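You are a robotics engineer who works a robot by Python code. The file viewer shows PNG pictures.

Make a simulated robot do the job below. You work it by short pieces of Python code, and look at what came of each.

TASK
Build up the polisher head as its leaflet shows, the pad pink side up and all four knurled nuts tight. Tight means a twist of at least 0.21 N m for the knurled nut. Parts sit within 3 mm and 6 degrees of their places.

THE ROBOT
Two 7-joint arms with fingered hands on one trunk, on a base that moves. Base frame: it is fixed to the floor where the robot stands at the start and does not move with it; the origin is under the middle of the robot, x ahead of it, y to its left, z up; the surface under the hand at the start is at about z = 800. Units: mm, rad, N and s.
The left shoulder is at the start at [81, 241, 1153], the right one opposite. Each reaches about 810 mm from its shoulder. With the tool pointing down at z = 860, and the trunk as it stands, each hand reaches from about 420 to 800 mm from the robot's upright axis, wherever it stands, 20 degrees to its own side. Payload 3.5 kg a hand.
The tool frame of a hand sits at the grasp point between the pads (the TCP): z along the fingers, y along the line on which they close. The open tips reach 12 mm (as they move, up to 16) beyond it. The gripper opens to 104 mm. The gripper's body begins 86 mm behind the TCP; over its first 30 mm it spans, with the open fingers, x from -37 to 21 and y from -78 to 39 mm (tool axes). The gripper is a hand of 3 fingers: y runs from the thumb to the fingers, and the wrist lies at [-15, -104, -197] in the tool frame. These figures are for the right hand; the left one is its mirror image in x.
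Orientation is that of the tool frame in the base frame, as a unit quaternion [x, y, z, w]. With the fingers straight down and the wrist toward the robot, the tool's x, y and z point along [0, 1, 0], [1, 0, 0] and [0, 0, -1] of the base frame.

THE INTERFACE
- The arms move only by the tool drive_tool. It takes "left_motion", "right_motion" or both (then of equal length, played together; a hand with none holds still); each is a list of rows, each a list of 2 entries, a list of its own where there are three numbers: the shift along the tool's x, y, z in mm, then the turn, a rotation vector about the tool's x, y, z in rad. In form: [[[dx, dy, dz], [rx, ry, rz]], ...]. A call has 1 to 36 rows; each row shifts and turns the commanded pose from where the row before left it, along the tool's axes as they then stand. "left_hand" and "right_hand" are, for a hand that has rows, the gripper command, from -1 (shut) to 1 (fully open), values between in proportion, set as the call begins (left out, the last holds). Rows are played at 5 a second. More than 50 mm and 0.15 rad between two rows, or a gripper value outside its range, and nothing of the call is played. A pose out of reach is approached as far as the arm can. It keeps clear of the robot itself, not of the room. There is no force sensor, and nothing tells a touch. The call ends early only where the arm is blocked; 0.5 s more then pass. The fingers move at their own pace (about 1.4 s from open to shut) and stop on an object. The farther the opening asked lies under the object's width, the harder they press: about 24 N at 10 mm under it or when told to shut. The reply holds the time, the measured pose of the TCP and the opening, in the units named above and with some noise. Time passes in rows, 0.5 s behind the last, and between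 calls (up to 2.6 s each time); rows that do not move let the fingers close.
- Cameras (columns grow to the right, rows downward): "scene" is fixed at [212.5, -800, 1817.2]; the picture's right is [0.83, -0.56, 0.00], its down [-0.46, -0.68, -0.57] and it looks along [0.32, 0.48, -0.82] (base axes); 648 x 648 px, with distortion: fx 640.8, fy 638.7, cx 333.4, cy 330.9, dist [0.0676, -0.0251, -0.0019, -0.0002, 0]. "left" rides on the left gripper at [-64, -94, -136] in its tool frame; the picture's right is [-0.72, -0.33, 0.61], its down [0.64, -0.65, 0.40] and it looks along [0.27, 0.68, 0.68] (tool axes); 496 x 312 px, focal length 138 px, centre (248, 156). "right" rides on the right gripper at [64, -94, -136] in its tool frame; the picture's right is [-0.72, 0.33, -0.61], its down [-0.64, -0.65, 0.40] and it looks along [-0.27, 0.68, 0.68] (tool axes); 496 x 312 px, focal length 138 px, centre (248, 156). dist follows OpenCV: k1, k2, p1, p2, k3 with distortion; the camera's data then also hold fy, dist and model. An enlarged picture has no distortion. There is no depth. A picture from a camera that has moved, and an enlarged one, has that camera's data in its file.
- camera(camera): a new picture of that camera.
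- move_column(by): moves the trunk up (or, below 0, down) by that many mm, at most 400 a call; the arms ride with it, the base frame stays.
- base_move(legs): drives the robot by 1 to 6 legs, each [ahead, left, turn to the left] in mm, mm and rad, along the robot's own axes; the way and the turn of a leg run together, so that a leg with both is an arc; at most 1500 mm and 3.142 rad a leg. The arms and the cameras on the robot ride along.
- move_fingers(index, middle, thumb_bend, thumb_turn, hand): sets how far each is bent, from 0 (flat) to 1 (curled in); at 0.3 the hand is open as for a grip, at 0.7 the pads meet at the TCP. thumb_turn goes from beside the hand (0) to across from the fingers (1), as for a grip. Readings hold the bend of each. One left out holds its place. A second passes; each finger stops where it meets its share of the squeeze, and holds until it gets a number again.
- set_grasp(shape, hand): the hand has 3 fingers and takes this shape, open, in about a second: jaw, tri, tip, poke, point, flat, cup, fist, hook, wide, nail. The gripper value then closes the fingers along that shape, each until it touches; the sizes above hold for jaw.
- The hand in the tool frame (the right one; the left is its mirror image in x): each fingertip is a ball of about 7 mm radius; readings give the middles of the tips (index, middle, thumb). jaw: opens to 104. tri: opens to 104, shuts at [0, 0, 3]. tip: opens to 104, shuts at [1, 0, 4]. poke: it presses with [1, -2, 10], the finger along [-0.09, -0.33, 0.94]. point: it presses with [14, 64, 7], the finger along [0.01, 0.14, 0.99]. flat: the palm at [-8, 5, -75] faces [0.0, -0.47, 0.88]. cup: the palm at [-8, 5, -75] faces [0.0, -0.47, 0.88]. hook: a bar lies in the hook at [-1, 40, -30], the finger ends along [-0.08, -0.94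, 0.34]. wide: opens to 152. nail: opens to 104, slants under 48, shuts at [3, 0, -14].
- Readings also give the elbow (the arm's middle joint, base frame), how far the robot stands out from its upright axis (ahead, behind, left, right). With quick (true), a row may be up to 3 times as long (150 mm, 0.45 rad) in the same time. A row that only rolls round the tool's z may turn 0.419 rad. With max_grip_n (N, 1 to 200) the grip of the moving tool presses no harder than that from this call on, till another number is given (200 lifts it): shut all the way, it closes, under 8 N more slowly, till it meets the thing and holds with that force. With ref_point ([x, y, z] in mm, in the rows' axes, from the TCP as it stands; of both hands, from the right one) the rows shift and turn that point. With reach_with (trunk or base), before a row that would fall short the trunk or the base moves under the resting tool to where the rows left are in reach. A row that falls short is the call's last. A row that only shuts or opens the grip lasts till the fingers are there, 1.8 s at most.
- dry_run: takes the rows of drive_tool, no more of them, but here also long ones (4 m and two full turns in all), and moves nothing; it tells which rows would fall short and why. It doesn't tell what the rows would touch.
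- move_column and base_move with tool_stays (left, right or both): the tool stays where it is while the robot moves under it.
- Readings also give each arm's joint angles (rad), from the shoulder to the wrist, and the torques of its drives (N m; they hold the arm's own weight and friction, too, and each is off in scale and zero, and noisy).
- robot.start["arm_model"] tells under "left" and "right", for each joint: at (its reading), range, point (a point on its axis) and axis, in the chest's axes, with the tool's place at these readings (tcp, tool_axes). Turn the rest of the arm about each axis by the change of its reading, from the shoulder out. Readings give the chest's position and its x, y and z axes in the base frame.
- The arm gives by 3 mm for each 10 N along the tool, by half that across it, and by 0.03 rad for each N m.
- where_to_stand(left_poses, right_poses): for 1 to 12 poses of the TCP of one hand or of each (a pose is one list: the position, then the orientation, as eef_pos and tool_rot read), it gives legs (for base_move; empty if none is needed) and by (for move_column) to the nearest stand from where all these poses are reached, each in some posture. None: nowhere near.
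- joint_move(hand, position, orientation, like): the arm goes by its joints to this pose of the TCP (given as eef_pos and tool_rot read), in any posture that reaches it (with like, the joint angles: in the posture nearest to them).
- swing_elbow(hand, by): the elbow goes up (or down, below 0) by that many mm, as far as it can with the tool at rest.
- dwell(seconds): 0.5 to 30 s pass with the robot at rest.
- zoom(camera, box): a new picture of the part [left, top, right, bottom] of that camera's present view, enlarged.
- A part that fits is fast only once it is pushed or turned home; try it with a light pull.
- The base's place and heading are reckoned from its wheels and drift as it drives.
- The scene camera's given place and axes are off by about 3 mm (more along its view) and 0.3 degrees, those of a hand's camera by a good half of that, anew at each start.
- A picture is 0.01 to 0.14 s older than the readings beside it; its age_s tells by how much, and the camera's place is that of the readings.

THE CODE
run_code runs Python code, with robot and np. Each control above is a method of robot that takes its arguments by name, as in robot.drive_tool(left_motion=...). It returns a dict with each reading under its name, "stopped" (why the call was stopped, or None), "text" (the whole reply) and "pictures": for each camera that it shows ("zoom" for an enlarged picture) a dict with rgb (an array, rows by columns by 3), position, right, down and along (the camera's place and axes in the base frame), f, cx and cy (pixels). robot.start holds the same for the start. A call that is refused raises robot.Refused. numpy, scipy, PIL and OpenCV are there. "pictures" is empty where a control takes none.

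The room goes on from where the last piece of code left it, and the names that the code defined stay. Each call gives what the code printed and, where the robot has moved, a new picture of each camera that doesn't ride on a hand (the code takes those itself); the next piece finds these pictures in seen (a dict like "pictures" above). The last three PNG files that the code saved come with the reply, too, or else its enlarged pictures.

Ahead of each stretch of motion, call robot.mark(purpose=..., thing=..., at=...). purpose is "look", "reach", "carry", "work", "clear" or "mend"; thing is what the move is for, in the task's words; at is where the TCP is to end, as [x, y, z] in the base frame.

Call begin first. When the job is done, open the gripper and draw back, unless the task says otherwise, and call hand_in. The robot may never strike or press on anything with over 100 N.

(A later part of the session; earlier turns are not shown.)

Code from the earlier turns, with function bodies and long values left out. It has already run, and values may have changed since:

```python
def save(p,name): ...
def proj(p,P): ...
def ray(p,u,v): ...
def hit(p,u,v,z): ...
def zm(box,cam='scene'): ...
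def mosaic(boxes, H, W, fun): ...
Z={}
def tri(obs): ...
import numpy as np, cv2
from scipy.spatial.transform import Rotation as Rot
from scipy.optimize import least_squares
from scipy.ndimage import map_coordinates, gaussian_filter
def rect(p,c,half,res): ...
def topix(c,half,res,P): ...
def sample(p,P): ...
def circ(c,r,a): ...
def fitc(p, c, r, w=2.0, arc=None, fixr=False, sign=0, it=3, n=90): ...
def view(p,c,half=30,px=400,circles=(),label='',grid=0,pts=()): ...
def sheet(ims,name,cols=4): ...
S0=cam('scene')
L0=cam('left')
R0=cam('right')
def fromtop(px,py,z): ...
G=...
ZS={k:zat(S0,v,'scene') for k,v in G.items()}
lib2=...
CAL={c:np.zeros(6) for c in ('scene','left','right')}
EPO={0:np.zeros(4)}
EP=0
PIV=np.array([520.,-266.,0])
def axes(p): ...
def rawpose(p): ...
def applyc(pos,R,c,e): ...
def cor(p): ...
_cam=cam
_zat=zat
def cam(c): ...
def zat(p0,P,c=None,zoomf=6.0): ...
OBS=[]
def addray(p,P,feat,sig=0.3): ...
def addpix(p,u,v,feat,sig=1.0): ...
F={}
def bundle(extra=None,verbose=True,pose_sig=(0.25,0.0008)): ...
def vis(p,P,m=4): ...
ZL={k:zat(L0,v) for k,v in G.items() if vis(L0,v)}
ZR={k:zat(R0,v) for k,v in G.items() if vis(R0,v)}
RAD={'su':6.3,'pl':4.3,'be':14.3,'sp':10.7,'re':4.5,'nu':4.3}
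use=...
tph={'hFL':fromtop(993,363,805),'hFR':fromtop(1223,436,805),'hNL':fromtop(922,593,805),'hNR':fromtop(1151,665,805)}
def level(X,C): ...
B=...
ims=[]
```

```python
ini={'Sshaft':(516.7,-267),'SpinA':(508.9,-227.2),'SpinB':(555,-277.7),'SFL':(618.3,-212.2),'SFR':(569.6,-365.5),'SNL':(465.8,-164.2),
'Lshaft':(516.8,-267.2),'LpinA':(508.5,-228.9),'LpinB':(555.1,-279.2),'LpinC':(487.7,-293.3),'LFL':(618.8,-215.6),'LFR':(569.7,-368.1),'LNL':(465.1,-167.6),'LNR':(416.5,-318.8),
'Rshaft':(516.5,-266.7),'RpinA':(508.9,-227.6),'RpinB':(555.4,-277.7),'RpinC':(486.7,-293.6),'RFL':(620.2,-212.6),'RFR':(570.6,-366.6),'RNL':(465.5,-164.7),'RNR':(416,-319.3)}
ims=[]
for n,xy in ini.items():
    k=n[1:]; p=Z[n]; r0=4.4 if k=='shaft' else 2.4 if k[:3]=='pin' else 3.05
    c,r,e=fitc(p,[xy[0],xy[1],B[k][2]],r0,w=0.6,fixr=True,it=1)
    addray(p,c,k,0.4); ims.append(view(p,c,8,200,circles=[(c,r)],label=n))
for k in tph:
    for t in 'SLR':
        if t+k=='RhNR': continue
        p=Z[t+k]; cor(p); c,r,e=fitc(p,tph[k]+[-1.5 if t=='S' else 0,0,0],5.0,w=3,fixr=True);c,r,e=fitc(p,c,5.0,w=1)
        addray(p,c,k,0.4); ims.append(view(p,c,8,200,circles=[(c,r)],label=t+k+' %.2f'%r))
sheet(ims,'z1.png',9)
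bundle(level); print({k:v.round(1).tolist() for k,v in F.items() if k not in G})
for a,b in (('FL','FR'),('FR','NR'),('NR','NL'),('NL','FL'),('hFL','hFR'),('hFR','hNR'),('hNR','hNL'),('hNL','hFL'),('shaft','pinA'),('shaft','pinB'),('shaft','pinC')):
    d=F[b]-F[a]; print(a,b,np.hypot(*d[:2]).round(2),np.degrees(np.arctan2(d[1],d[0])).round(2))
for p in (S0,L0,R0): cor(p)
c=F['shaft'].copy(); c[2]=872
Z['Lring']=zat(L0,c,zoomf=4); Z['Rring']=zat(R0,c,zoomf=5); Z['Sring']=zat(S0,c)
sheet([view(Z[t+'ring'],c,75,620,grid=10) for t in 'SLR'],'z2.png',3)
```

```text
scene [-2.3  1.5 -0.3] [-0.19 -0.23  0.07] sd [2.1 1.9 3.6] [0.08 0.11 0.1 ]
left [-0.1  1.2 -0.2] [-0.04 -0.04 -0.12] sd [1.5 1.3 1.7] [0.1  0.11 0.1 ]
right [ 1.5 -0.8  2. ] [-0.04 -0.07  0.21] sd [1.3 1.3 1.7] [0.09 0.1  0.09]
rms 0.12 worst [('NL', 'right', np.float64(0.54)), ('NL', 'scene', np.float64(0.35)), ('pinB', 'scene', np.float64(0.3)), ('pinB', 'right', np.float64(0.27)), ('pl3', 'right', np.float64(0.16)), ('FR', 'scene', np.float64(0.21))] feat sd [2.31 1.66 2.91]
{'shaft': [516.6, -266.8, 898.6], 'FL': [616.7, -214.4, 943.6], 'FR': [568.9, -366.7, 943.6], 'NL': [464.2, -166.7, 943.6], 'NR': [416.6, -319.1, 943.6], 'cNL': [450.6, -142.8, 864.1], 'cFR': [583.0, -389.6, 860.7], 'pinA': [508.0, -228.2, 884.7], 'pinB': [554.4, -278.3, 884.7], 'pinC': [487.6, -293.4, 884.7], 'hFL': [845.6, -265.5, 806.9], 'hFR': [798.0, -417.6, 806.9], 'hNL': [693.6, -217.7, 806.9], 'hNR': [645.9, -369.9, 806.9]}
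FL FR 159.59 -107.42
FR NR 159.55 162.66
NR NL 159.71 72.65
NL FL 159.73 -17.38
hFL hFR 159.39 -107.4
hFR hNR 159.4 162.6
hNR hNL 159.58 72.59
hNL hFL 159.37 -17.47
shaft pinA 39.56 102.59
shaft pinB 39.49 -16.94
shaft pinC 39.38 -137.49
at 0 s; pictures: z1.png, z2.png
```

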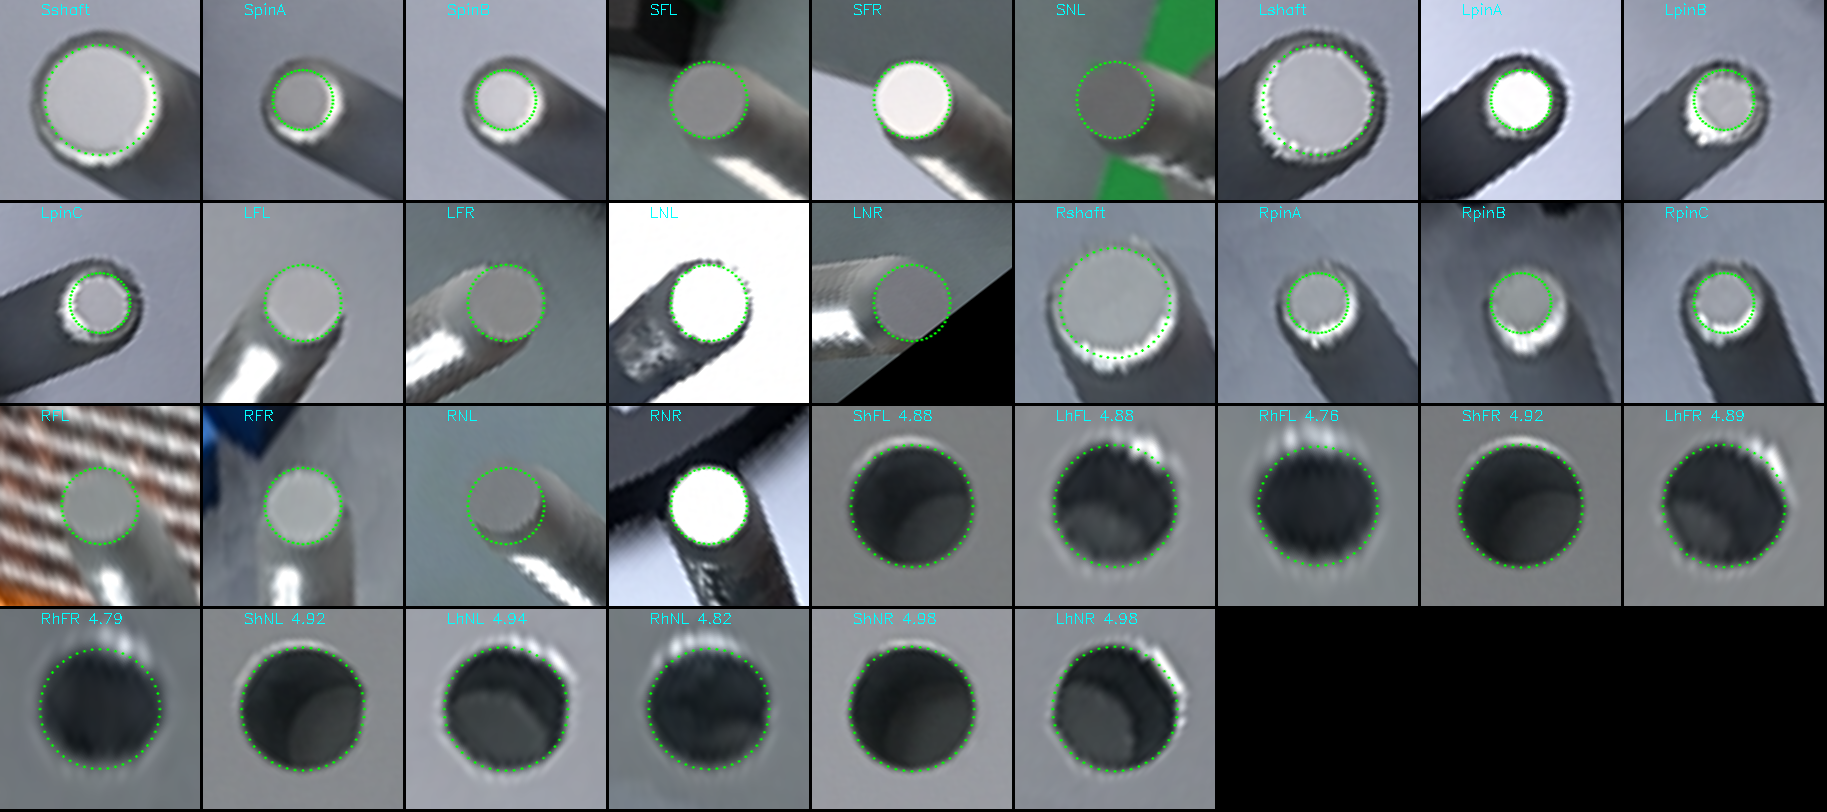

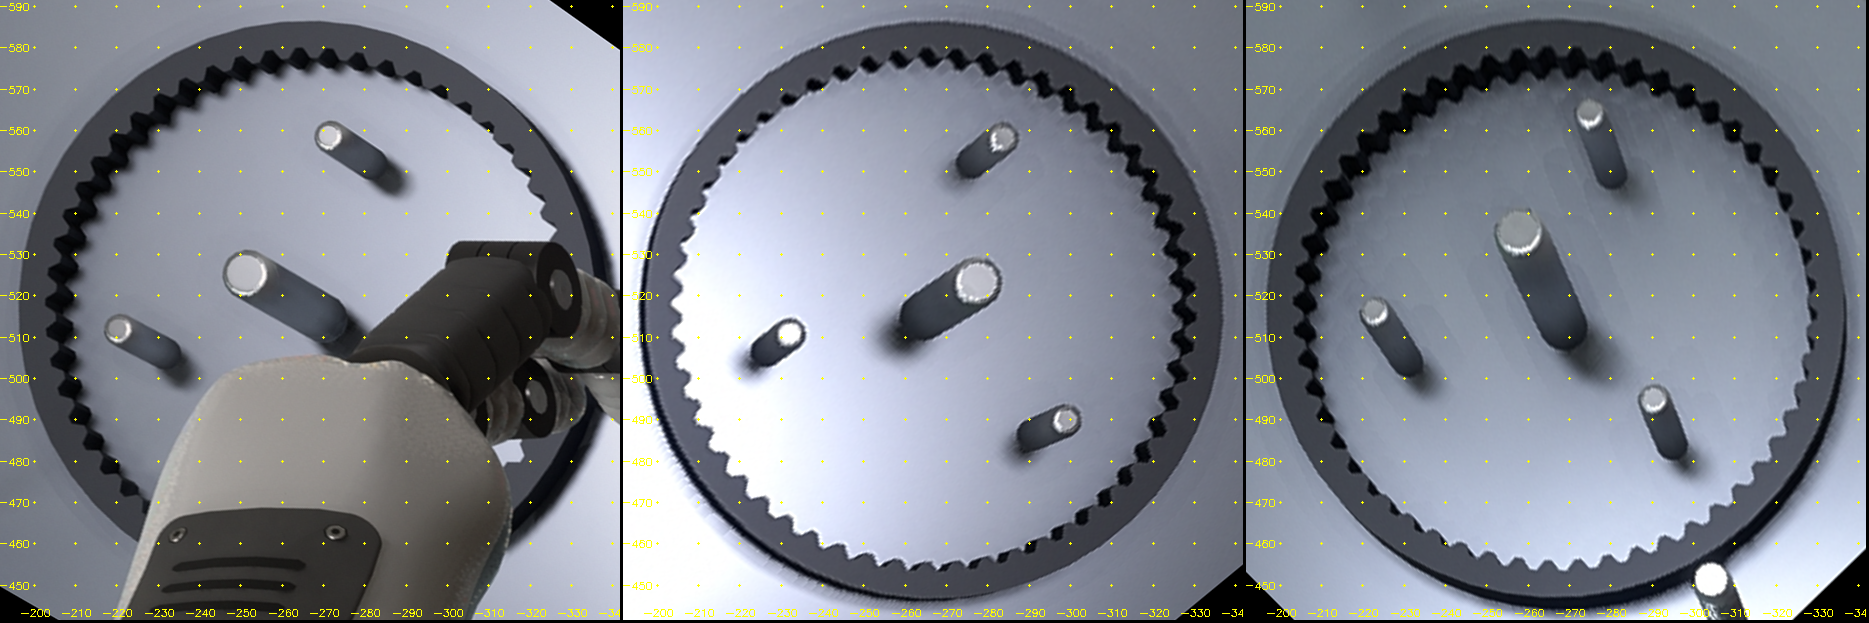

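```python
def teeth(p,c,r1,r2,ns=range(12,70),arc=None):
    a=np.linspace(0,2*np.pi,1440,endpoint=False)
    I=np.mean([sample(p,circ(c,r,a)) for r in np.linspace(r1,r2,4)],0)
    return a,I
def phase(p,c,r1,r2,n,col,arc=None):
    a,I=teeth(p,c,r1,r2); s=-np.linalg.norm(I-col,axis=1)
    m=np.ones(len(a),bool) if arc is None else np.abs((np.degrees(a)-arc[0]+180)%360-180)<arc[1]
    s=(s-gaussian_filter(s,1440/n,mode='wrap'))*m
    z=(s*np.exp(1j*n*a)).sum()/m.sum(); return np.degrees(np.angle(z))/n,abs(z)
for k in ZS: cor(ZS[k])
def sc_only(k,z):
    o=[o for o in OBS if o['feat']==k and o['cam']=='scene'][0]; pos,R=applyc(o['pos'],o['R'],CAL['scene'],None); d=R@o['d']; return pos+d*(z-pos[2])/d[2]
F['pl2']=sc_only('pl2',819.5); F['red3']=sc_only('red3',810.2); F['bear']=sc_only('bear',808.5)
ims=[]
for k,z,r in (('sun',812.4,18.2),('pl1',812.4,20.4),('pl2',812.4,20.4),('pl3',812.4,20.4)):
    c=F[k].copy(); c[2]=z; col=sample(ZS[k],circ(c,r-5,np.linspace(0,6.28,30))).mean(0)
    print(k,sorted([(round(phase(ZS[k],c,r-.4,r+.4,n,col)[1],1),n,round(phase(ZS[k],c,r-.4,r+.4,n,col)[0],1)) for n in range(14,24)])[-2:])
    ims.append(view(ZS[k],c,28,450,circles=[(c,r+1)],label=k))
sheet(ims,'z1.png',4)
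c=F['shaft'].copy(); c[2]=872.5
for t in 'SLR':
    p=Z[t+'ring']; cor(p); cc,r,e=fitc(p,c,70,w=1.5,arc=(40,70) if t!='L' else (-50,70)); print(t,cc,r,e)
    col=sample(p,circ(c,66,np.linspace(0,1,30))).mean(0)
    print(sorted([(round(phase(p,c,61,62,n,col,(30,70))[1],1),n,round(phase(p,c,61,62,n,col,(30,70))[0],2)) for n in range(50,62)])[-2:])
ims=[]
for n,c,r in (('platen',[700,-507,820],70),('pad',[645,-655,804],63),('tp',[745.8,-317.7,838],16)):
    for t,p0 in (('S',S0),('L',L0)):
        p=zat(p0,c,zoomf=5 if t=='S' else 3.5); Z[t+n]=p; ims.append(view(p,c,85,600,grid=10,label=t+n))
sheet(ims,'z2.png',3)
```

```text
sun [(np.float64(6.7), 17, np.float64(-1.0)), (np.float64(64.1), 16, np.float64(6.9))]
pl1 [(np.float64(7.8), 20, np.float64(8.4)), (np.float64(59.8), 19, np.float64(-5.5))]
pl2 [(np.float64(8.1), 20, np.float64(-6.0)), (np.float64(58.8), 19, np.float64(0.0))]
pl3 [(np.float64(9.9), 20, np.float64(7.2)), (np.float64(56.1), 19, np.float64(-5.6))]
S [ 516.53554187 -266.39498529  872.5       ] 69.7643636481244 0.027527304063184335
[(np.float64(19.7), 55, np.float64(-0.82)), (np.float64(23.7), 54, np.float64(-1.35))]
L [ 516.59295953 -266.95477521  872.5       ] 69.70240495357473 0.0641392569133595
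[(np.float64(28.1), 53, np.float64(-2.27)), (np.float64(31.2), 54, np.float64(-1.43))]
R [ 516.78524588 -266.61689733  872.5       ] 69.72497655134961 0.04390275137771805
[(np.float64(17.9), 55, np.float64(-0.94)), (np.float64(22.5), 54, np.float64(-1.55))]
at 0 s; pictures: z1.png, z2.png
```

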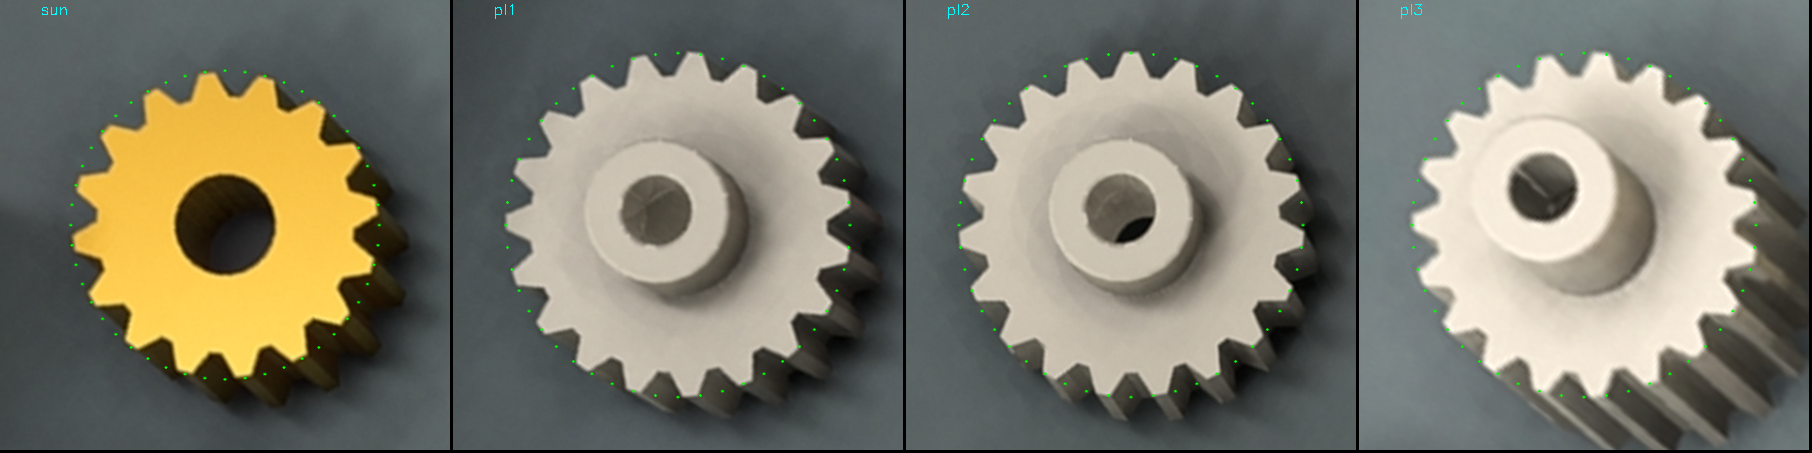

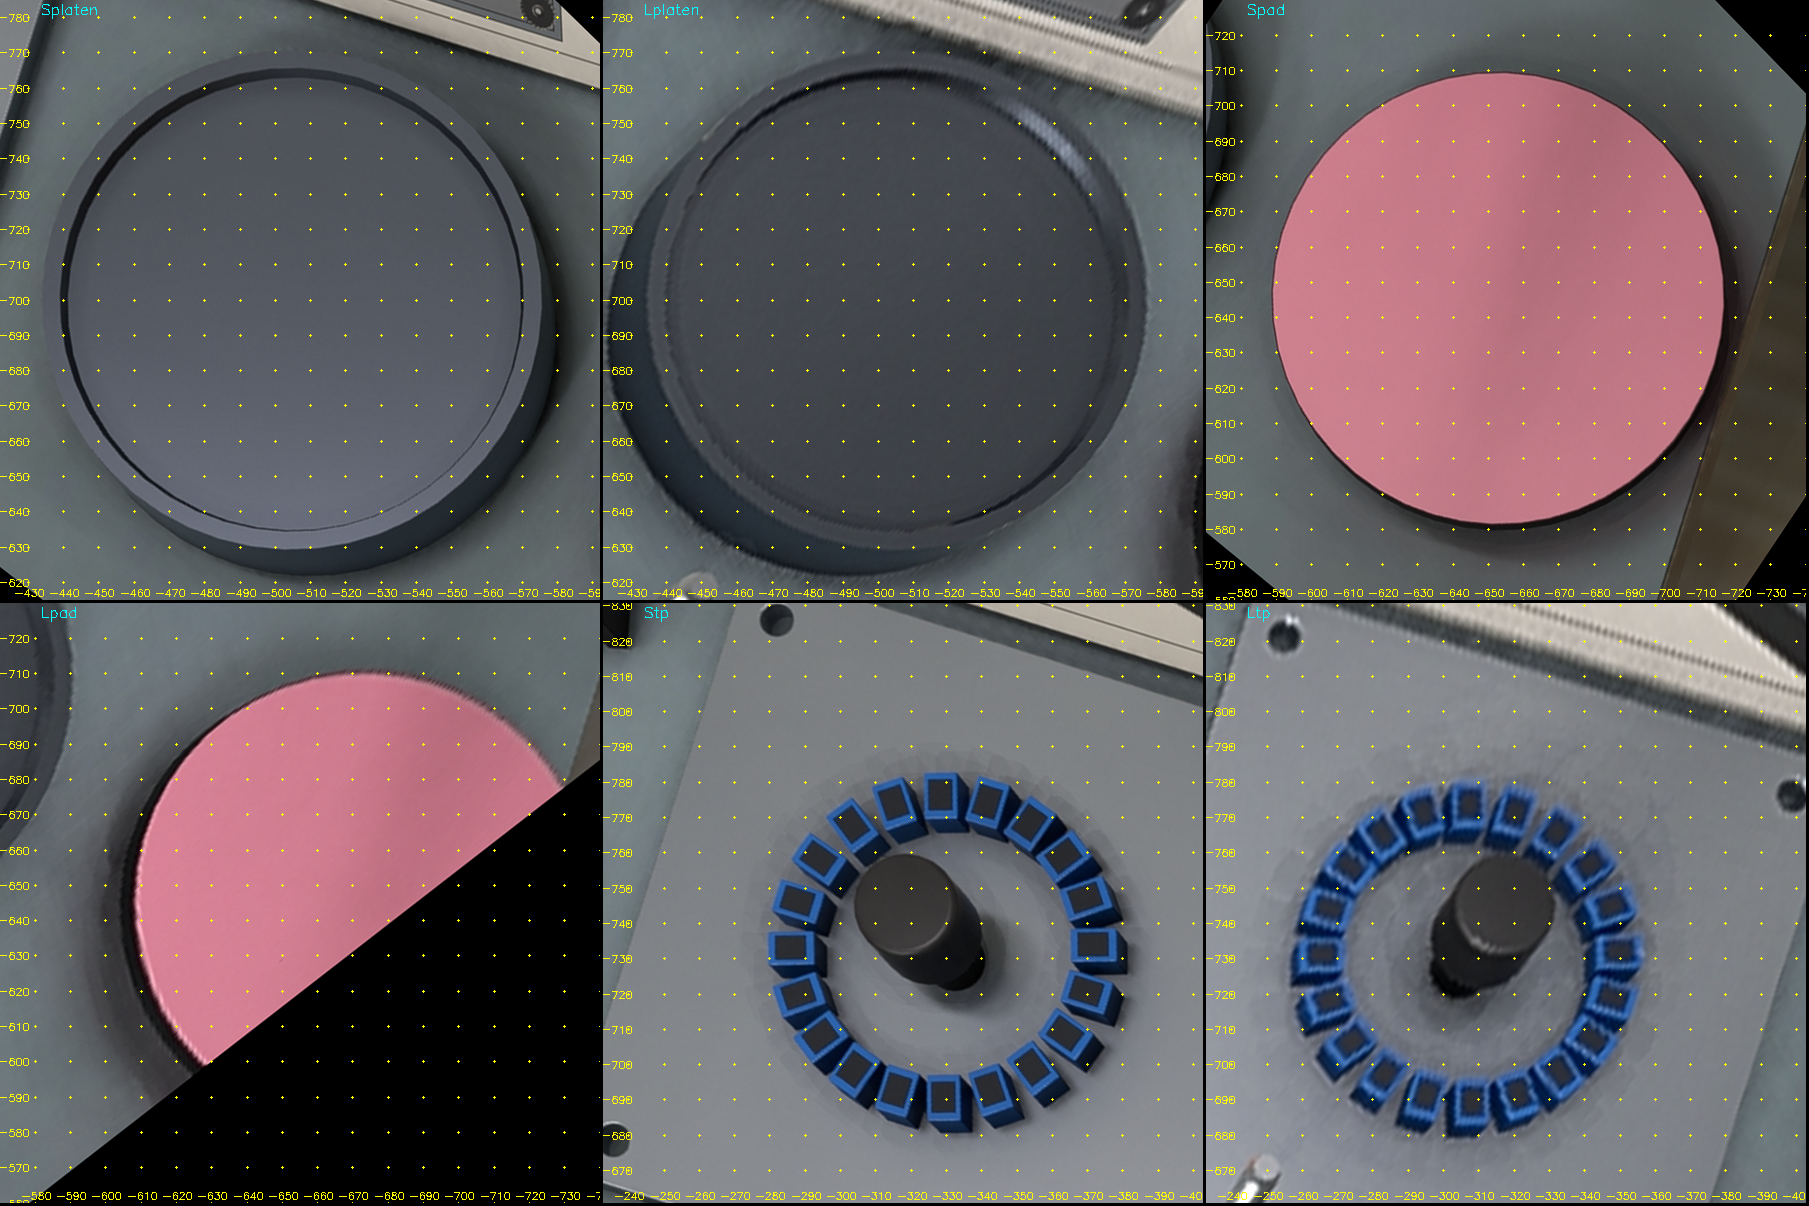

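```python
def tri2(items):
    A=np.zeros((3,3)); b=np.zeros(3)
    for p,c in items:
        d=c-p['position']; d/=np.linalg.norm(d); M=np.eye(3)-np.outer(d,d); A+=M; b+=M@p['position']
    return np.linalg.solve(A,b)
ims=[]
a=fitc(Z['Splaten'],[700,-505,820],70.2,w=1.5,arc=(215,85)); b=fitc(Z['Lplaten'],[700,-505.5,820],70.2,w=1.5,arc=(140,85)); print(a,b,tri2([(Z['Splaten'],a[0]),(Z['Lplaten'],b[0])]))
a2=fitc(Z['Splaten'],[700,-505,820],65.5,w=1.0,sign=1); print('recess',a2)
a3=fitc(Z['Splaten'],[700,-505,800],70,w=2.5,arc=(215,60)); print('bottom',a3)
a4=fitc(Z['Splaten'],[700,-505,816],65.5,w=1.5,arc=(35,50),sign=-1,fixr=True); print('floor',a4)
ims+= [view(Z['Splaten'],a[0],80,800,circles=[a[:2],a2[:2],a3[:2],a4[:2]])]
a=fitc(Z['Spad'],[645.5,-653,804],63.5,w=1.5,sign=-1); b=fitc(Z['Lpad'],[645.5,-657,804],63.5,w=3,sign=-1,arc=(50,80)); print(a,b,tri2([(Z['Spad'],a[0]),(Z['Lpad'],b[0])]))
a3=fitc(Z['Spad'],[645.5,-653,800],64,w=1.5,sign=1,arc=(200,50),fixr=True); print('pad bottom',a3)
ims+= [view(Z['Spad'],a[0],80,800,circles=[a[:2],a3[:2]])]
sheet(ims,'z1.png',2)
def RY(psi,tilt=0.0,roll=0.0):
    psi=np.radians(psi); R=np.array([[-np.sin(psi),np.cos(psi),0],[np.cos(psi),np.sin(psi),0],[0,0,-1.]]).T
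    return R@Rot.from_rotvec([np.radians(tilt),np.radians(roll),0]).as_matrix()
def pose(P,psi,tilt=0): return [float(v) for v in P]+Rot.from_matrix(RY(psi,tilt)).as_quat().tolist()
def wts(**k):
    r=robot.where_to_stand(**k); return r['text']
print(wts(right_poses=[pose([567,-432,812],-20),pose([459,-415,812],-20),pose([489,-616,812],-30),pose([516,-266,880],0),pose([430,-595,810],-30),pose([700,-505,810],-20),pose([645,-653,800],-30)]))
print(wts(right_poses=[pose([567,-432,812],-20),pose([459,-415,812],-20),pose([489,-616,812],-30),pose([516,-266,880],0),pose([430,-595,810],-30),pose([700,-505,810],-20),pose([645,-653,800],-30),pose([773,-693,810],-30)]))
print(wts(right_poses=[pose([567,-432,812],-20),pose([516,-266,880],0),pose([871,-50,812],10)]))
print(wts(left_poses=[pose([972,149,840],0),pose([871,-50,812],-20),pose([516,-266,880],-45)]))
print(wts(left_poses=[pose([972,149,840],0),pose([871,-50,812],-20),pose([516,-266,880],-45)],right_poses=[pose([459,-415,812],-20),pose([516,-266,880],0),pose([645,-653,800],-30)]))
```

```text
(array([ 700.0696102 , -504.75173576,  820.        ]), np.float64(70.68236552529736), 0.038428603172931765) (array([ 700.11065815, -505.56034831,  820.        ]), np.float64(70.7499093254049), 0.0572516700961488) [ 699.69730027 -504.97542545  820.75460148]
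recess (array([ 700.03099906, -504.74576981,  820.        ]), np.float64(65.67599106994722), 0.03255646952185693)
bottom (array([ 700.67590408, -504.33299125,  800.        ]), np.float64(70.6576496088579), 0.05815798829458742)
floor (array([ 699.78440959, -504.96743311,  816.        ]), 65.5, 0.07211515589658224)
(array([ 645.42468744, -652.83631679,  804.        ]), np.float64(63.77738536570018), 0.03254733776199344) (array([ 646.05138048, -659.25370322,  804.        ]), np.float64(62.577198824601204), 0.0) [ 643.36588833 -653.60973533  809.44241959]
pad bottom (array([ 645.23003532, -652.91549421,  800.        ]), 64, 0.048433139758293275)
legs: [[75.0, -150.0, 0.0]]
by: 0.0
legs: [[225.0, -150.0, 0.0]]
by: 100.0
legs: [[150.0, 150.0, 0.0]]
by: -200.0
legs: [[225.0, 0.0, 0.0], [0.0, 0.0, -0.262]]
by: -100.0
legs: [[225.0, 0.0, 0.0], [0.0, 0.0, -0.524]]
by: 0.0
at 0 s; pictures: scene, z1.png
```

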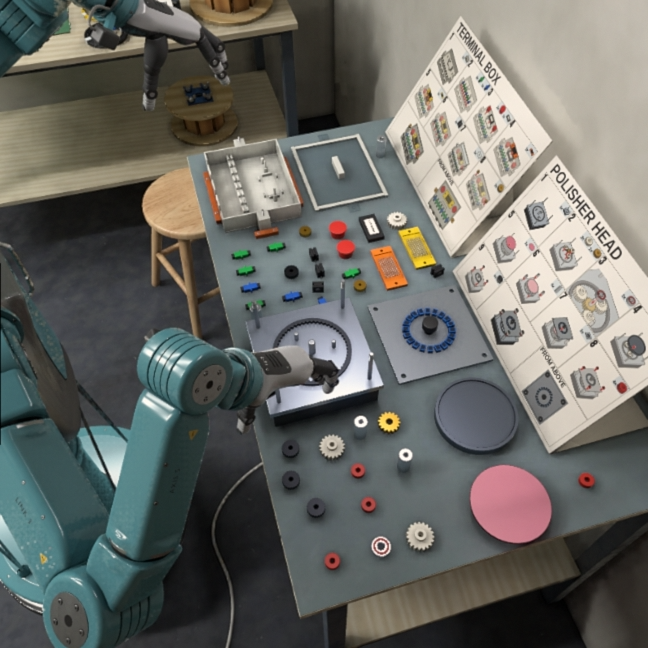

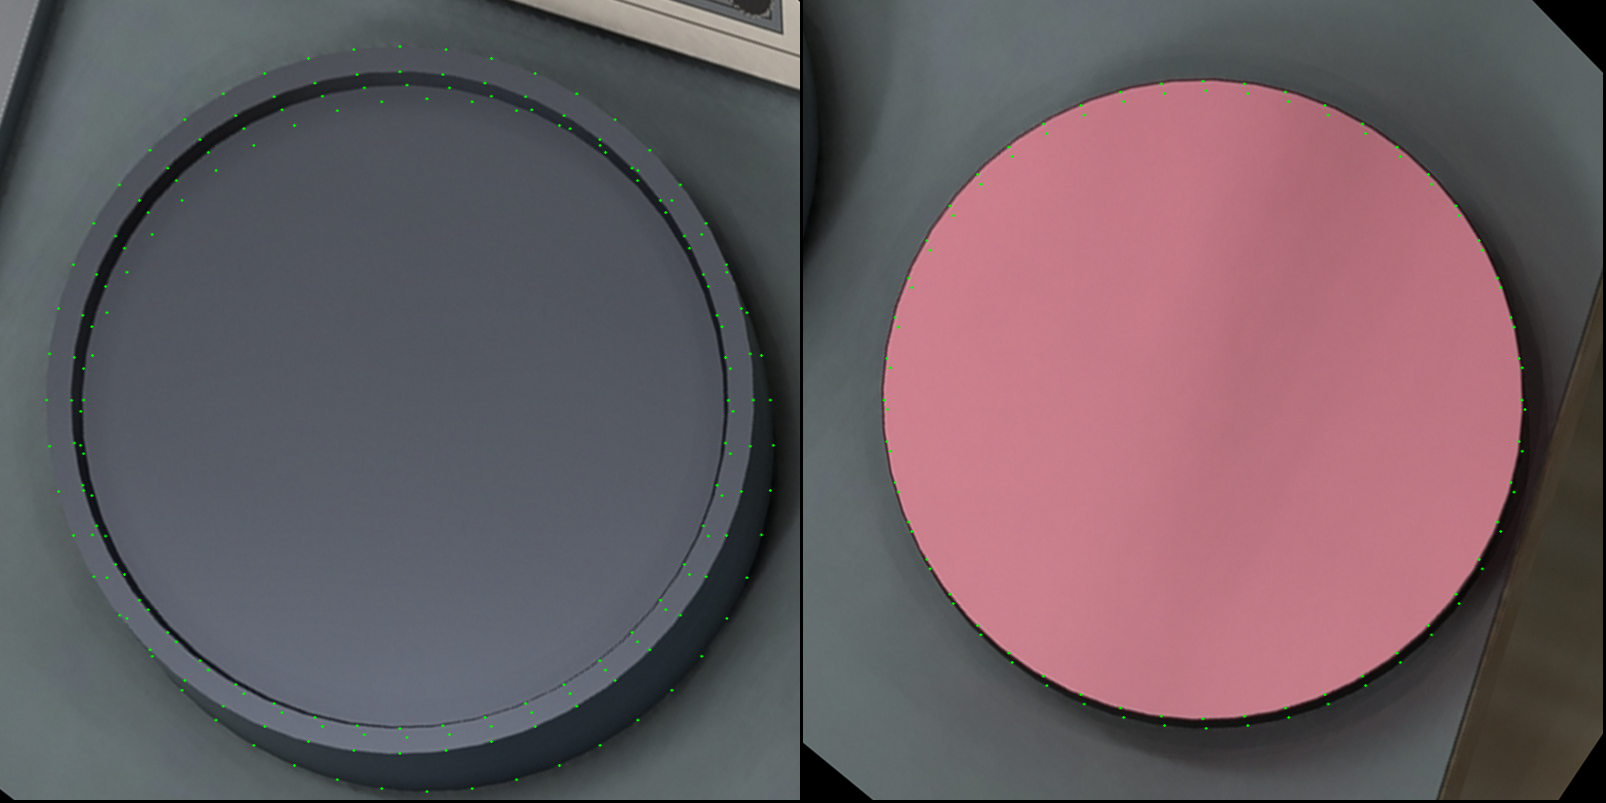

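```python
b=fitc(Z['Lpad'],[647,-672,804],64.5,w=3,sign=-1,arc=(50,55)); print(b); 
a=fitc(Z['Spad'],[645.5,-653,804],63.5,w=1.5,sign=-1)
print(tri2([(Z['Spad'],a[0]),(Z['Lpad'],b[0])]))
p1=zat(L0,[640,-610,805]); p2=zat(R0,[620,-610,805]); p3=zat(L0,[690,-470,810])
sheet([cv2.resize(p['rgb'],None,fx=1.8,fy=1.8,interpolation=cv2.INTER_CUBIC) for p in (p1,p2,p3)],'z1.png',2)
```

```text
(array([ 645.44480271, -672.91592057,  804.        ]), np.float64(64.55560421691752), 0.07583902388746794)
[ 638.06341214 -655.30126696  820.93670706]
at 0 s; pictures: z1.png
```

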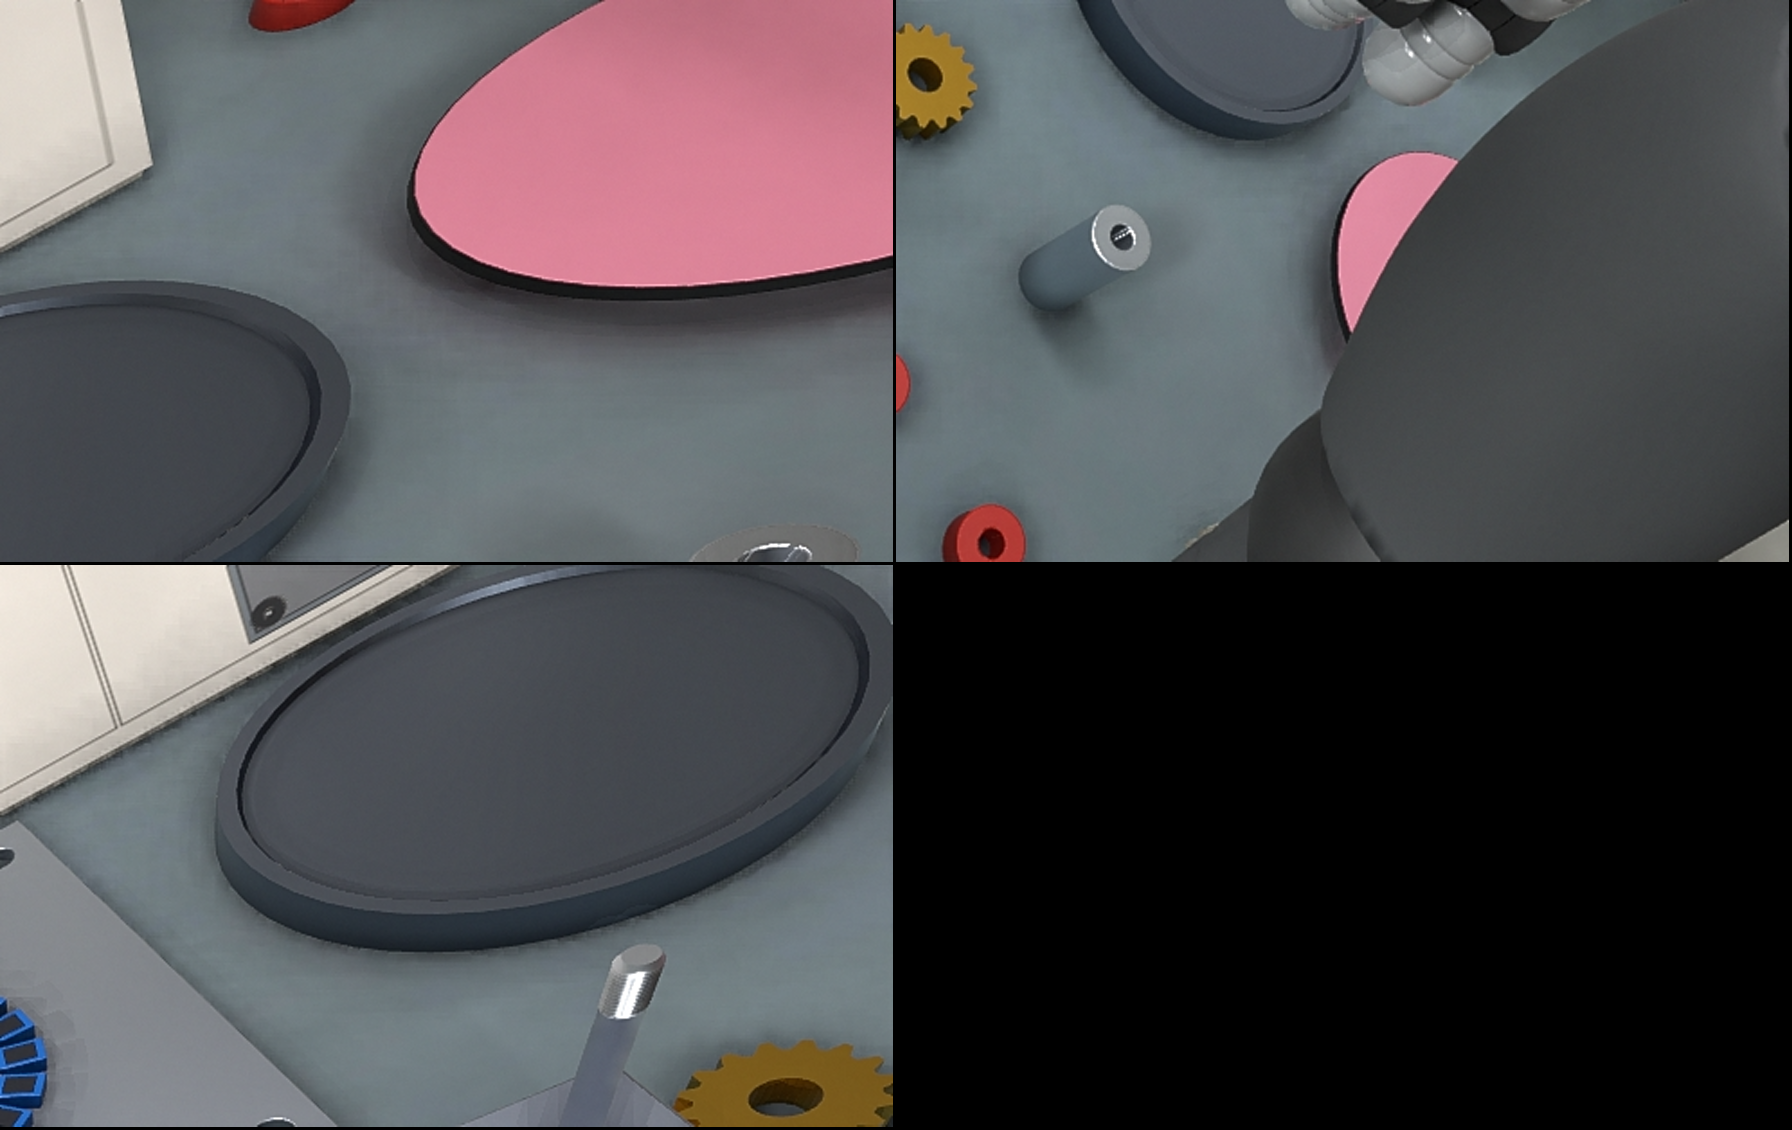

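```python
F['pad']=np.array([638.06,-655.3,820.9]); F['platen']=np.array([699.7,-505.0,820.7])
p1=cor(dict(zm([0,120,200,312],'right'),cam='right')); p2=cor(dict(zm([300,190,496,312],'left'),cam='left')); p3=cor(dict(zm([0,230,330,560]),cam='scene')); p4=cor(dict(zm([280,450,648,648]),cam='scene'))
sheet([cv2.resize(p['rgb'],None,fx=1.6,fy=1.6,interpolation=cv2.INTER_CUBIC) for p in (p1,p2)]+[p3['rgb'],p4['rgb']],'z1.png',2)
for z in (150,250,350):
    print(z,[hit(R0,u/2.5,v/2.5,z)[:2].round() .tolist() for u,v in ((0,492),(70,518),(112,570),(115,630),(70,710),(5,770))],[hit(L0,u/2.5,v/2.5,z)[:2].round().tolist() for u,v in ((925,770),(945,705),(1000,683),(1100,698),(1230,775))])
print('edge',[hit(S0,u,v,800).round().tolist() for u,v in ((187,157),(300,616),(648,512))])
print(robot.dry_run(right_motion=[[[-210,270,280],[0,0,0]]])['text'])
print(robot.dry_run(left_motion=[[[150,490,410],[0,0,0]]])['text'])
```

```text
150 [[224.0, 96.0], [231.0, 4.0], [195.0, -104.0], [134.0, -182.0], [43.0, -227.0], [-23.0, -228.0]] [[150.0, 184.0], [223.0, 67.0], [223.0, -52.0], [160.0, -171.0], [44.0, -228.0]]
250 [[229.0, 52.0], [235.0, -31.0], [203.0, -129.0], [147.0, -200.0], [65.0, -241.0], [5.0, -242.0]] [[169.0, 164.0], [237.0, 56.0], [236.0, -53.0], [179.0, -163.0], [72.0, -215.0]]
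350 [[234.0, 8.0], [240.0, -67.0], [211.0, -155.0], [161.0, -218.0], [87.0, -255.0], [33.0, -256.0]] [[189.0, 144.0], [250.0, 46.0], [250.0, -54.0], [197.0, -154.0], [99.0, -202.0]]
edge [[589.0, 397.0, 800.0], [275.0, -608.0, 800.0], [817.0, -782.0, 800.0]]
right hand would fall short: row 1 (row 1: the arm is stretched; short by 64.0 mm and 0.0 rad; the last pose is in reach with the trunk moved by -150.0 mm; with reach_with the robot looks for a place from which the rows are in reach)
right fingertips at the last pose, as now bent (base frame): [[698.0, -647.0, 812.0], [699.0, -664.0, 811.0], [581.0, -653.0, 813.0]]
left hand would fall short: row 1 (row 1: the arm is stretched; short by 310.0 mm and 0.0 rad; no clear posture reaches the last pose from here; it does with the base 200.0 mm ahead and 0.0 to the left and the trunk moved by -150.0; with reach_with the robot looks for a place from which the rows are in reach)
left fingertips at the last pose, as now bent (base frame): [[1033.0, 140.0, 837.0], [1034.0, 157.0, 836.0], [916.0, 146.0, 838.0]]
at 0 s; pictures: scene, z1.png
```

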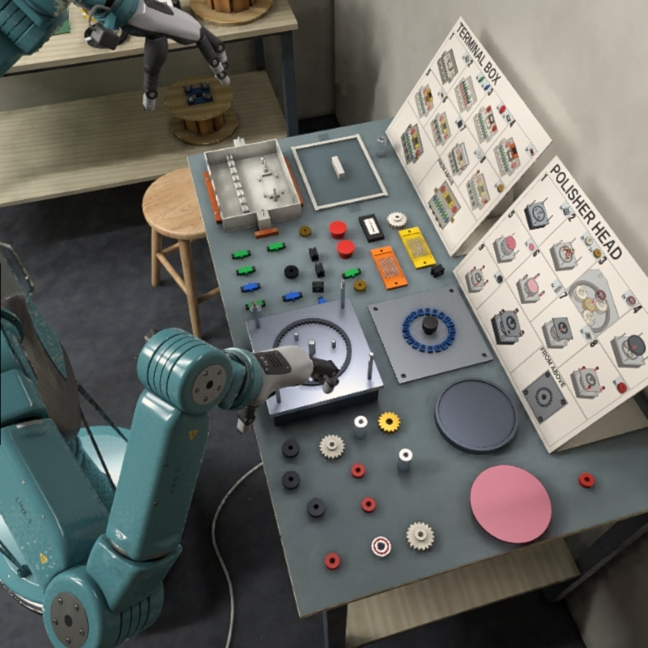

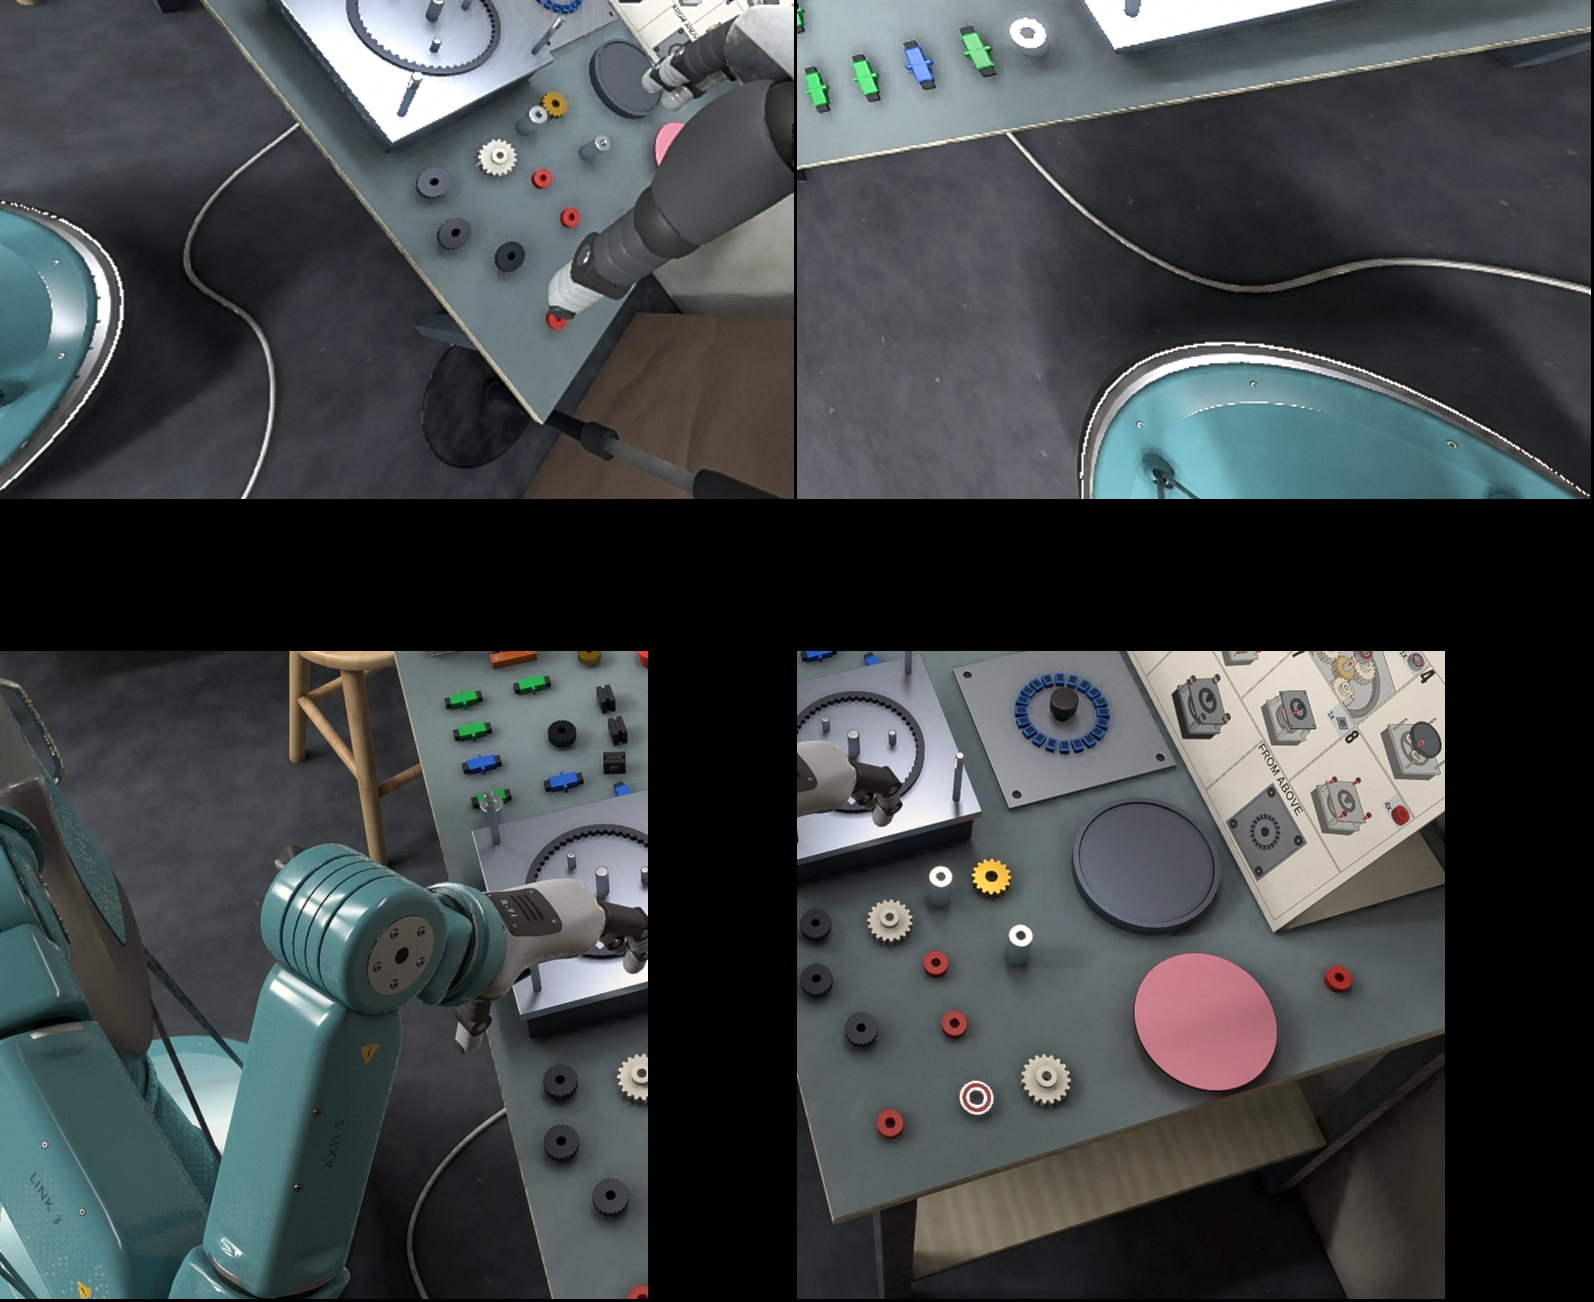

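```python
print('cable',[hit(R0,u/2.5,v/2.5,3)[:2].round().tolist() for u,v in ((287,420),(215,470),(180,545),(215,585),(255,625),(262,700))])
print('stool',[hit(S0,u,v,z)[:2].round().tolist() for u,v,z in ((196,335,0),(154,283,0),(145,205,600),(180,238,600))])
print('shelf corner',[hit(S0,347,598,z)[:2].round().tolist() for z in (150,250,350)])
lib3=r'''
AM=robot.start['arm_model']
def rotm(a,t):
    K=np.array([[0,-a[2],a[1]],[a[2],0,-a[0]],[-a[1],a[0],0]]); return np.eye(3)+np.sin(t)*K+(1-np.cos(t))*K@K
for h in AM:
    m=AM[h]; m['A']=np.array(m['axis'])/np.linalg.norm(m['axis'],axis=1)[:,None]; m['P']=np.array(m['point']); m['R']=Rot.from_matrix(np.array(m['tool_axes']).T).as_matrix()
def fk(h,q):
    m=AM[h]; R=np.eye(3); t=np.zeros(3); ax=[]; pt=[]
    for i in range(7):
        a=m['A'][i]; p=m['P'][i]; ax.append(R@a); pt.append(R@p+t)
        Ri=rotm(a,q[i]-m['at'][i]); t=t+R@(p-Ri@p); R=R@Ri
    return R@np.array(m['tcp'])+t,R@m['R'],np.array(ax),np.array(pt)
def ik(h,P,R,q0,chest,it=60):
    cp,cR=chest; P=cR.T@(np.array(P,float)-cp); R=cR.T@R; lo,hi=np.array(AM[h]['range']).T; q=np.clip(q0,lo+.03,hi-.03); mid=(lo+hi)/2
    for k in range(it):
        p,r,ax,pt=fk(h,q); e=np.concatenate([(P-p)/300,Rot.from_matrix(R@r.T).as_rotvec()])
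        J=np.vstack([np.cross(ax,p-pt).T/300,ax.T]); 
        w=np.clip(np.minimum(q-lo,hi-q)/0.35,0.05,1); Jw=J*w
        Ji=Jw.T@np.linalg.inv(Jw@Jw.T+1e-4*np.eye(6)); dq=w*(Ji@e)
        g=-(((q-mid)/((hi-lo)/2))**5)*0.15*(k<it-15); dq+=(np.eye(7)-np.linalg.pinv(J)@J)@g
        q=np.clip(q+dq/max(1,np.abs(dq).max()/0.3),lo+.02,hi-.02)
        if np.linalg.norm(e)<1e-3 and k>12: break
    p,r,ax,pt=fk(h,q); err=np.linalg.norm(P-p)+300*np.linalg.norm(Rot.from_matrix(R@r.T).as_rotvec())
    return q,err,np.minimum(q-lo,hi-q).min(),cp+cR@pt[3]
def chestat(x,y,hd,by=0,pitch=0.1718,fx=61.8):
    Q=Rot.from_rotvec([0,0,hd]).as_matrix(); return np.array([x,y,0])+Q@np.array([fx,0,1156.5+by]),Q@Rot.from_rotvec([0,pitch,0]).as_matrix()
'''
exec(lib3)
qR=np.array([0.6,0.8,0.6,1.6,1.0,-1.2,0.3]); qL=np.array([0.6,0.8,-0.6,1.6,-1.0,-1.2,-0.3])
def yawrange(h,P,ch,step=20):
    s=''
    for psi in range(-120,161,step):
        best=min((ik(h,P,RY(psi if h=='right' else -psi),q,ch) for q in ([qR,np.array(AM['right']['at'])] if h=='right' else [qL,np.array(AM['left']['at'])])),key=lambda r:(r[1]>1.5,-r[2]))
        s+='.' if best[1]>1.5 else str(min(9,int(best[2]*10)))
    return s
import time; t=time.time()
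T_={'sun':F['sun'],'pl1':F['pl1'],'bear':F['bear'],'shaft':F['shaft'],'platen':F['platen'],'pad':F['pad'],'nut2':F['nut2'],'NR':F['NR'],'NL':F['NL'],'FR':F['FR'],'red4':F['red4']}
for st in ((140,-80,-0.3,0),(140,-80,-0.3,120)):
    ch=chestat(*st); print(st,'psi -120..160')
    for k,P in T_.items(): print('  R',k.ljust(7),yawrange('right',P,ch))
    for k in ('pl3','sp4','sp3','pinA','NL','FL'): print('  L',k.ljust(7),yawrange('left',F[k],ch))
print(time.time()-t)
```

```text
cable [[571.0, -31.0], [401.0, -28.0], [259.0, -109.0], [227.0, -217.0], [197.0, -336.0], [102.0, -450.0]]
stool [[503.0, 500.0], [481.0, 790.0], [486.0, 522.0], [510.0, 364.0]]
shelf corner [[432.0, -514.0], [419.0, -532.0], [406.0, -549.0]]
(140, -80, -0.3, 0) psi -120..160
  R sun     .00124567753210
  R pl1     .01010123454211
  R bear    111333567532101
  R shaft   .0100011245431.
  R platen  .33457887......
  R pad     .3457897.......
  R nut2    .0......1234211
  R NR      000......013211
  R NL      ..01111012343..
  R FR      .000013454321..
  R red4    ...............
  L pl3     ....566666.....
  L sp4     ...............
  L sp3     .....110..02332
  L pinA    ....11122344332
  L NL      ...00110..01332
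  L FL      .01112222333321
(140, -80, -0.3, 120) psi -120..160
  R sun     1234678998643..
  R pl1     023444456764321
  R bear    245666897643211
  R shaft   ..0123334575421
  R platen  ..145775.......
  R pad     ..58885........
  R nut2    123222234564321
  R NR      ..01....0124321
  R NL      ....11212345432
  R FR      ..0013456754210
  R red4    ...............
  L pl3     .....4563......
  L sp4     ...............
  L sp3     ...012332234543
  L pinA    ...000125556543
  L NL      .....1121113432
  L FL      .00111234555422
28.08633303642273
at 0 s; pictures: none, as the robot has not moved
```

```python
print('pole foot',hit(R0,487/2.5,680/2.5,20).round())
for z in (400,600,800,1000): print(z,hit(R0,735/2.5,765/2.5,z).round(),hit(R0,572/2.5,722/2.5,z).round())
# fingertip view from the right camera, for a check of its mount
for h,p0 in (('right',R0),('left',L0)):
    st=robot.start; Rm=Rot.from_quat(st[h+'_tool_rot']).as_matrix(); tips=np.array(st[h+'_eef_pos'])+np.array(st[h+'_fingertips'])@Rm.T
    ims=[]
    for t in (tips[2],tips[0]):
        p=zat(p0,t); im=p['rgb'].copy()
        for tt in tips:
            u,v=proj(p,tt)[0]; d=tt-p['position']; d/=np.linalg.norm(d); e1=np.cross(d,[0,0,1]); e1/=np.linalg.norm(e1); e2=np.cross(d,e1)
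            for a in np.linspace(0,6.28,40):
                u,v=proj(p,tt+7*(np.cos(a)*e1+np.sin(a)*e2))[0]; cv2.circle(im,(int(u),int(v)),1,(0,255,0),-1)
        ims.append(cv2.resize(im,None,fx=1.6,fy=1.6))
    sheet(ims,h+'.png',2)
```

```text
pole foot [ 287. -888.   20.]
400 [  353. -1470.   400.] [ 285. -942.  400.]
600 [  335. -1207.   600.] [ 284. -807.  600.]
800 [ 317. -944.  800.] [ 282. -671.  800.]
1000 [ 299. -681. 1000.] [ 280. -535. 1000.]
at 0 s; pictures: right.png, left.png
```

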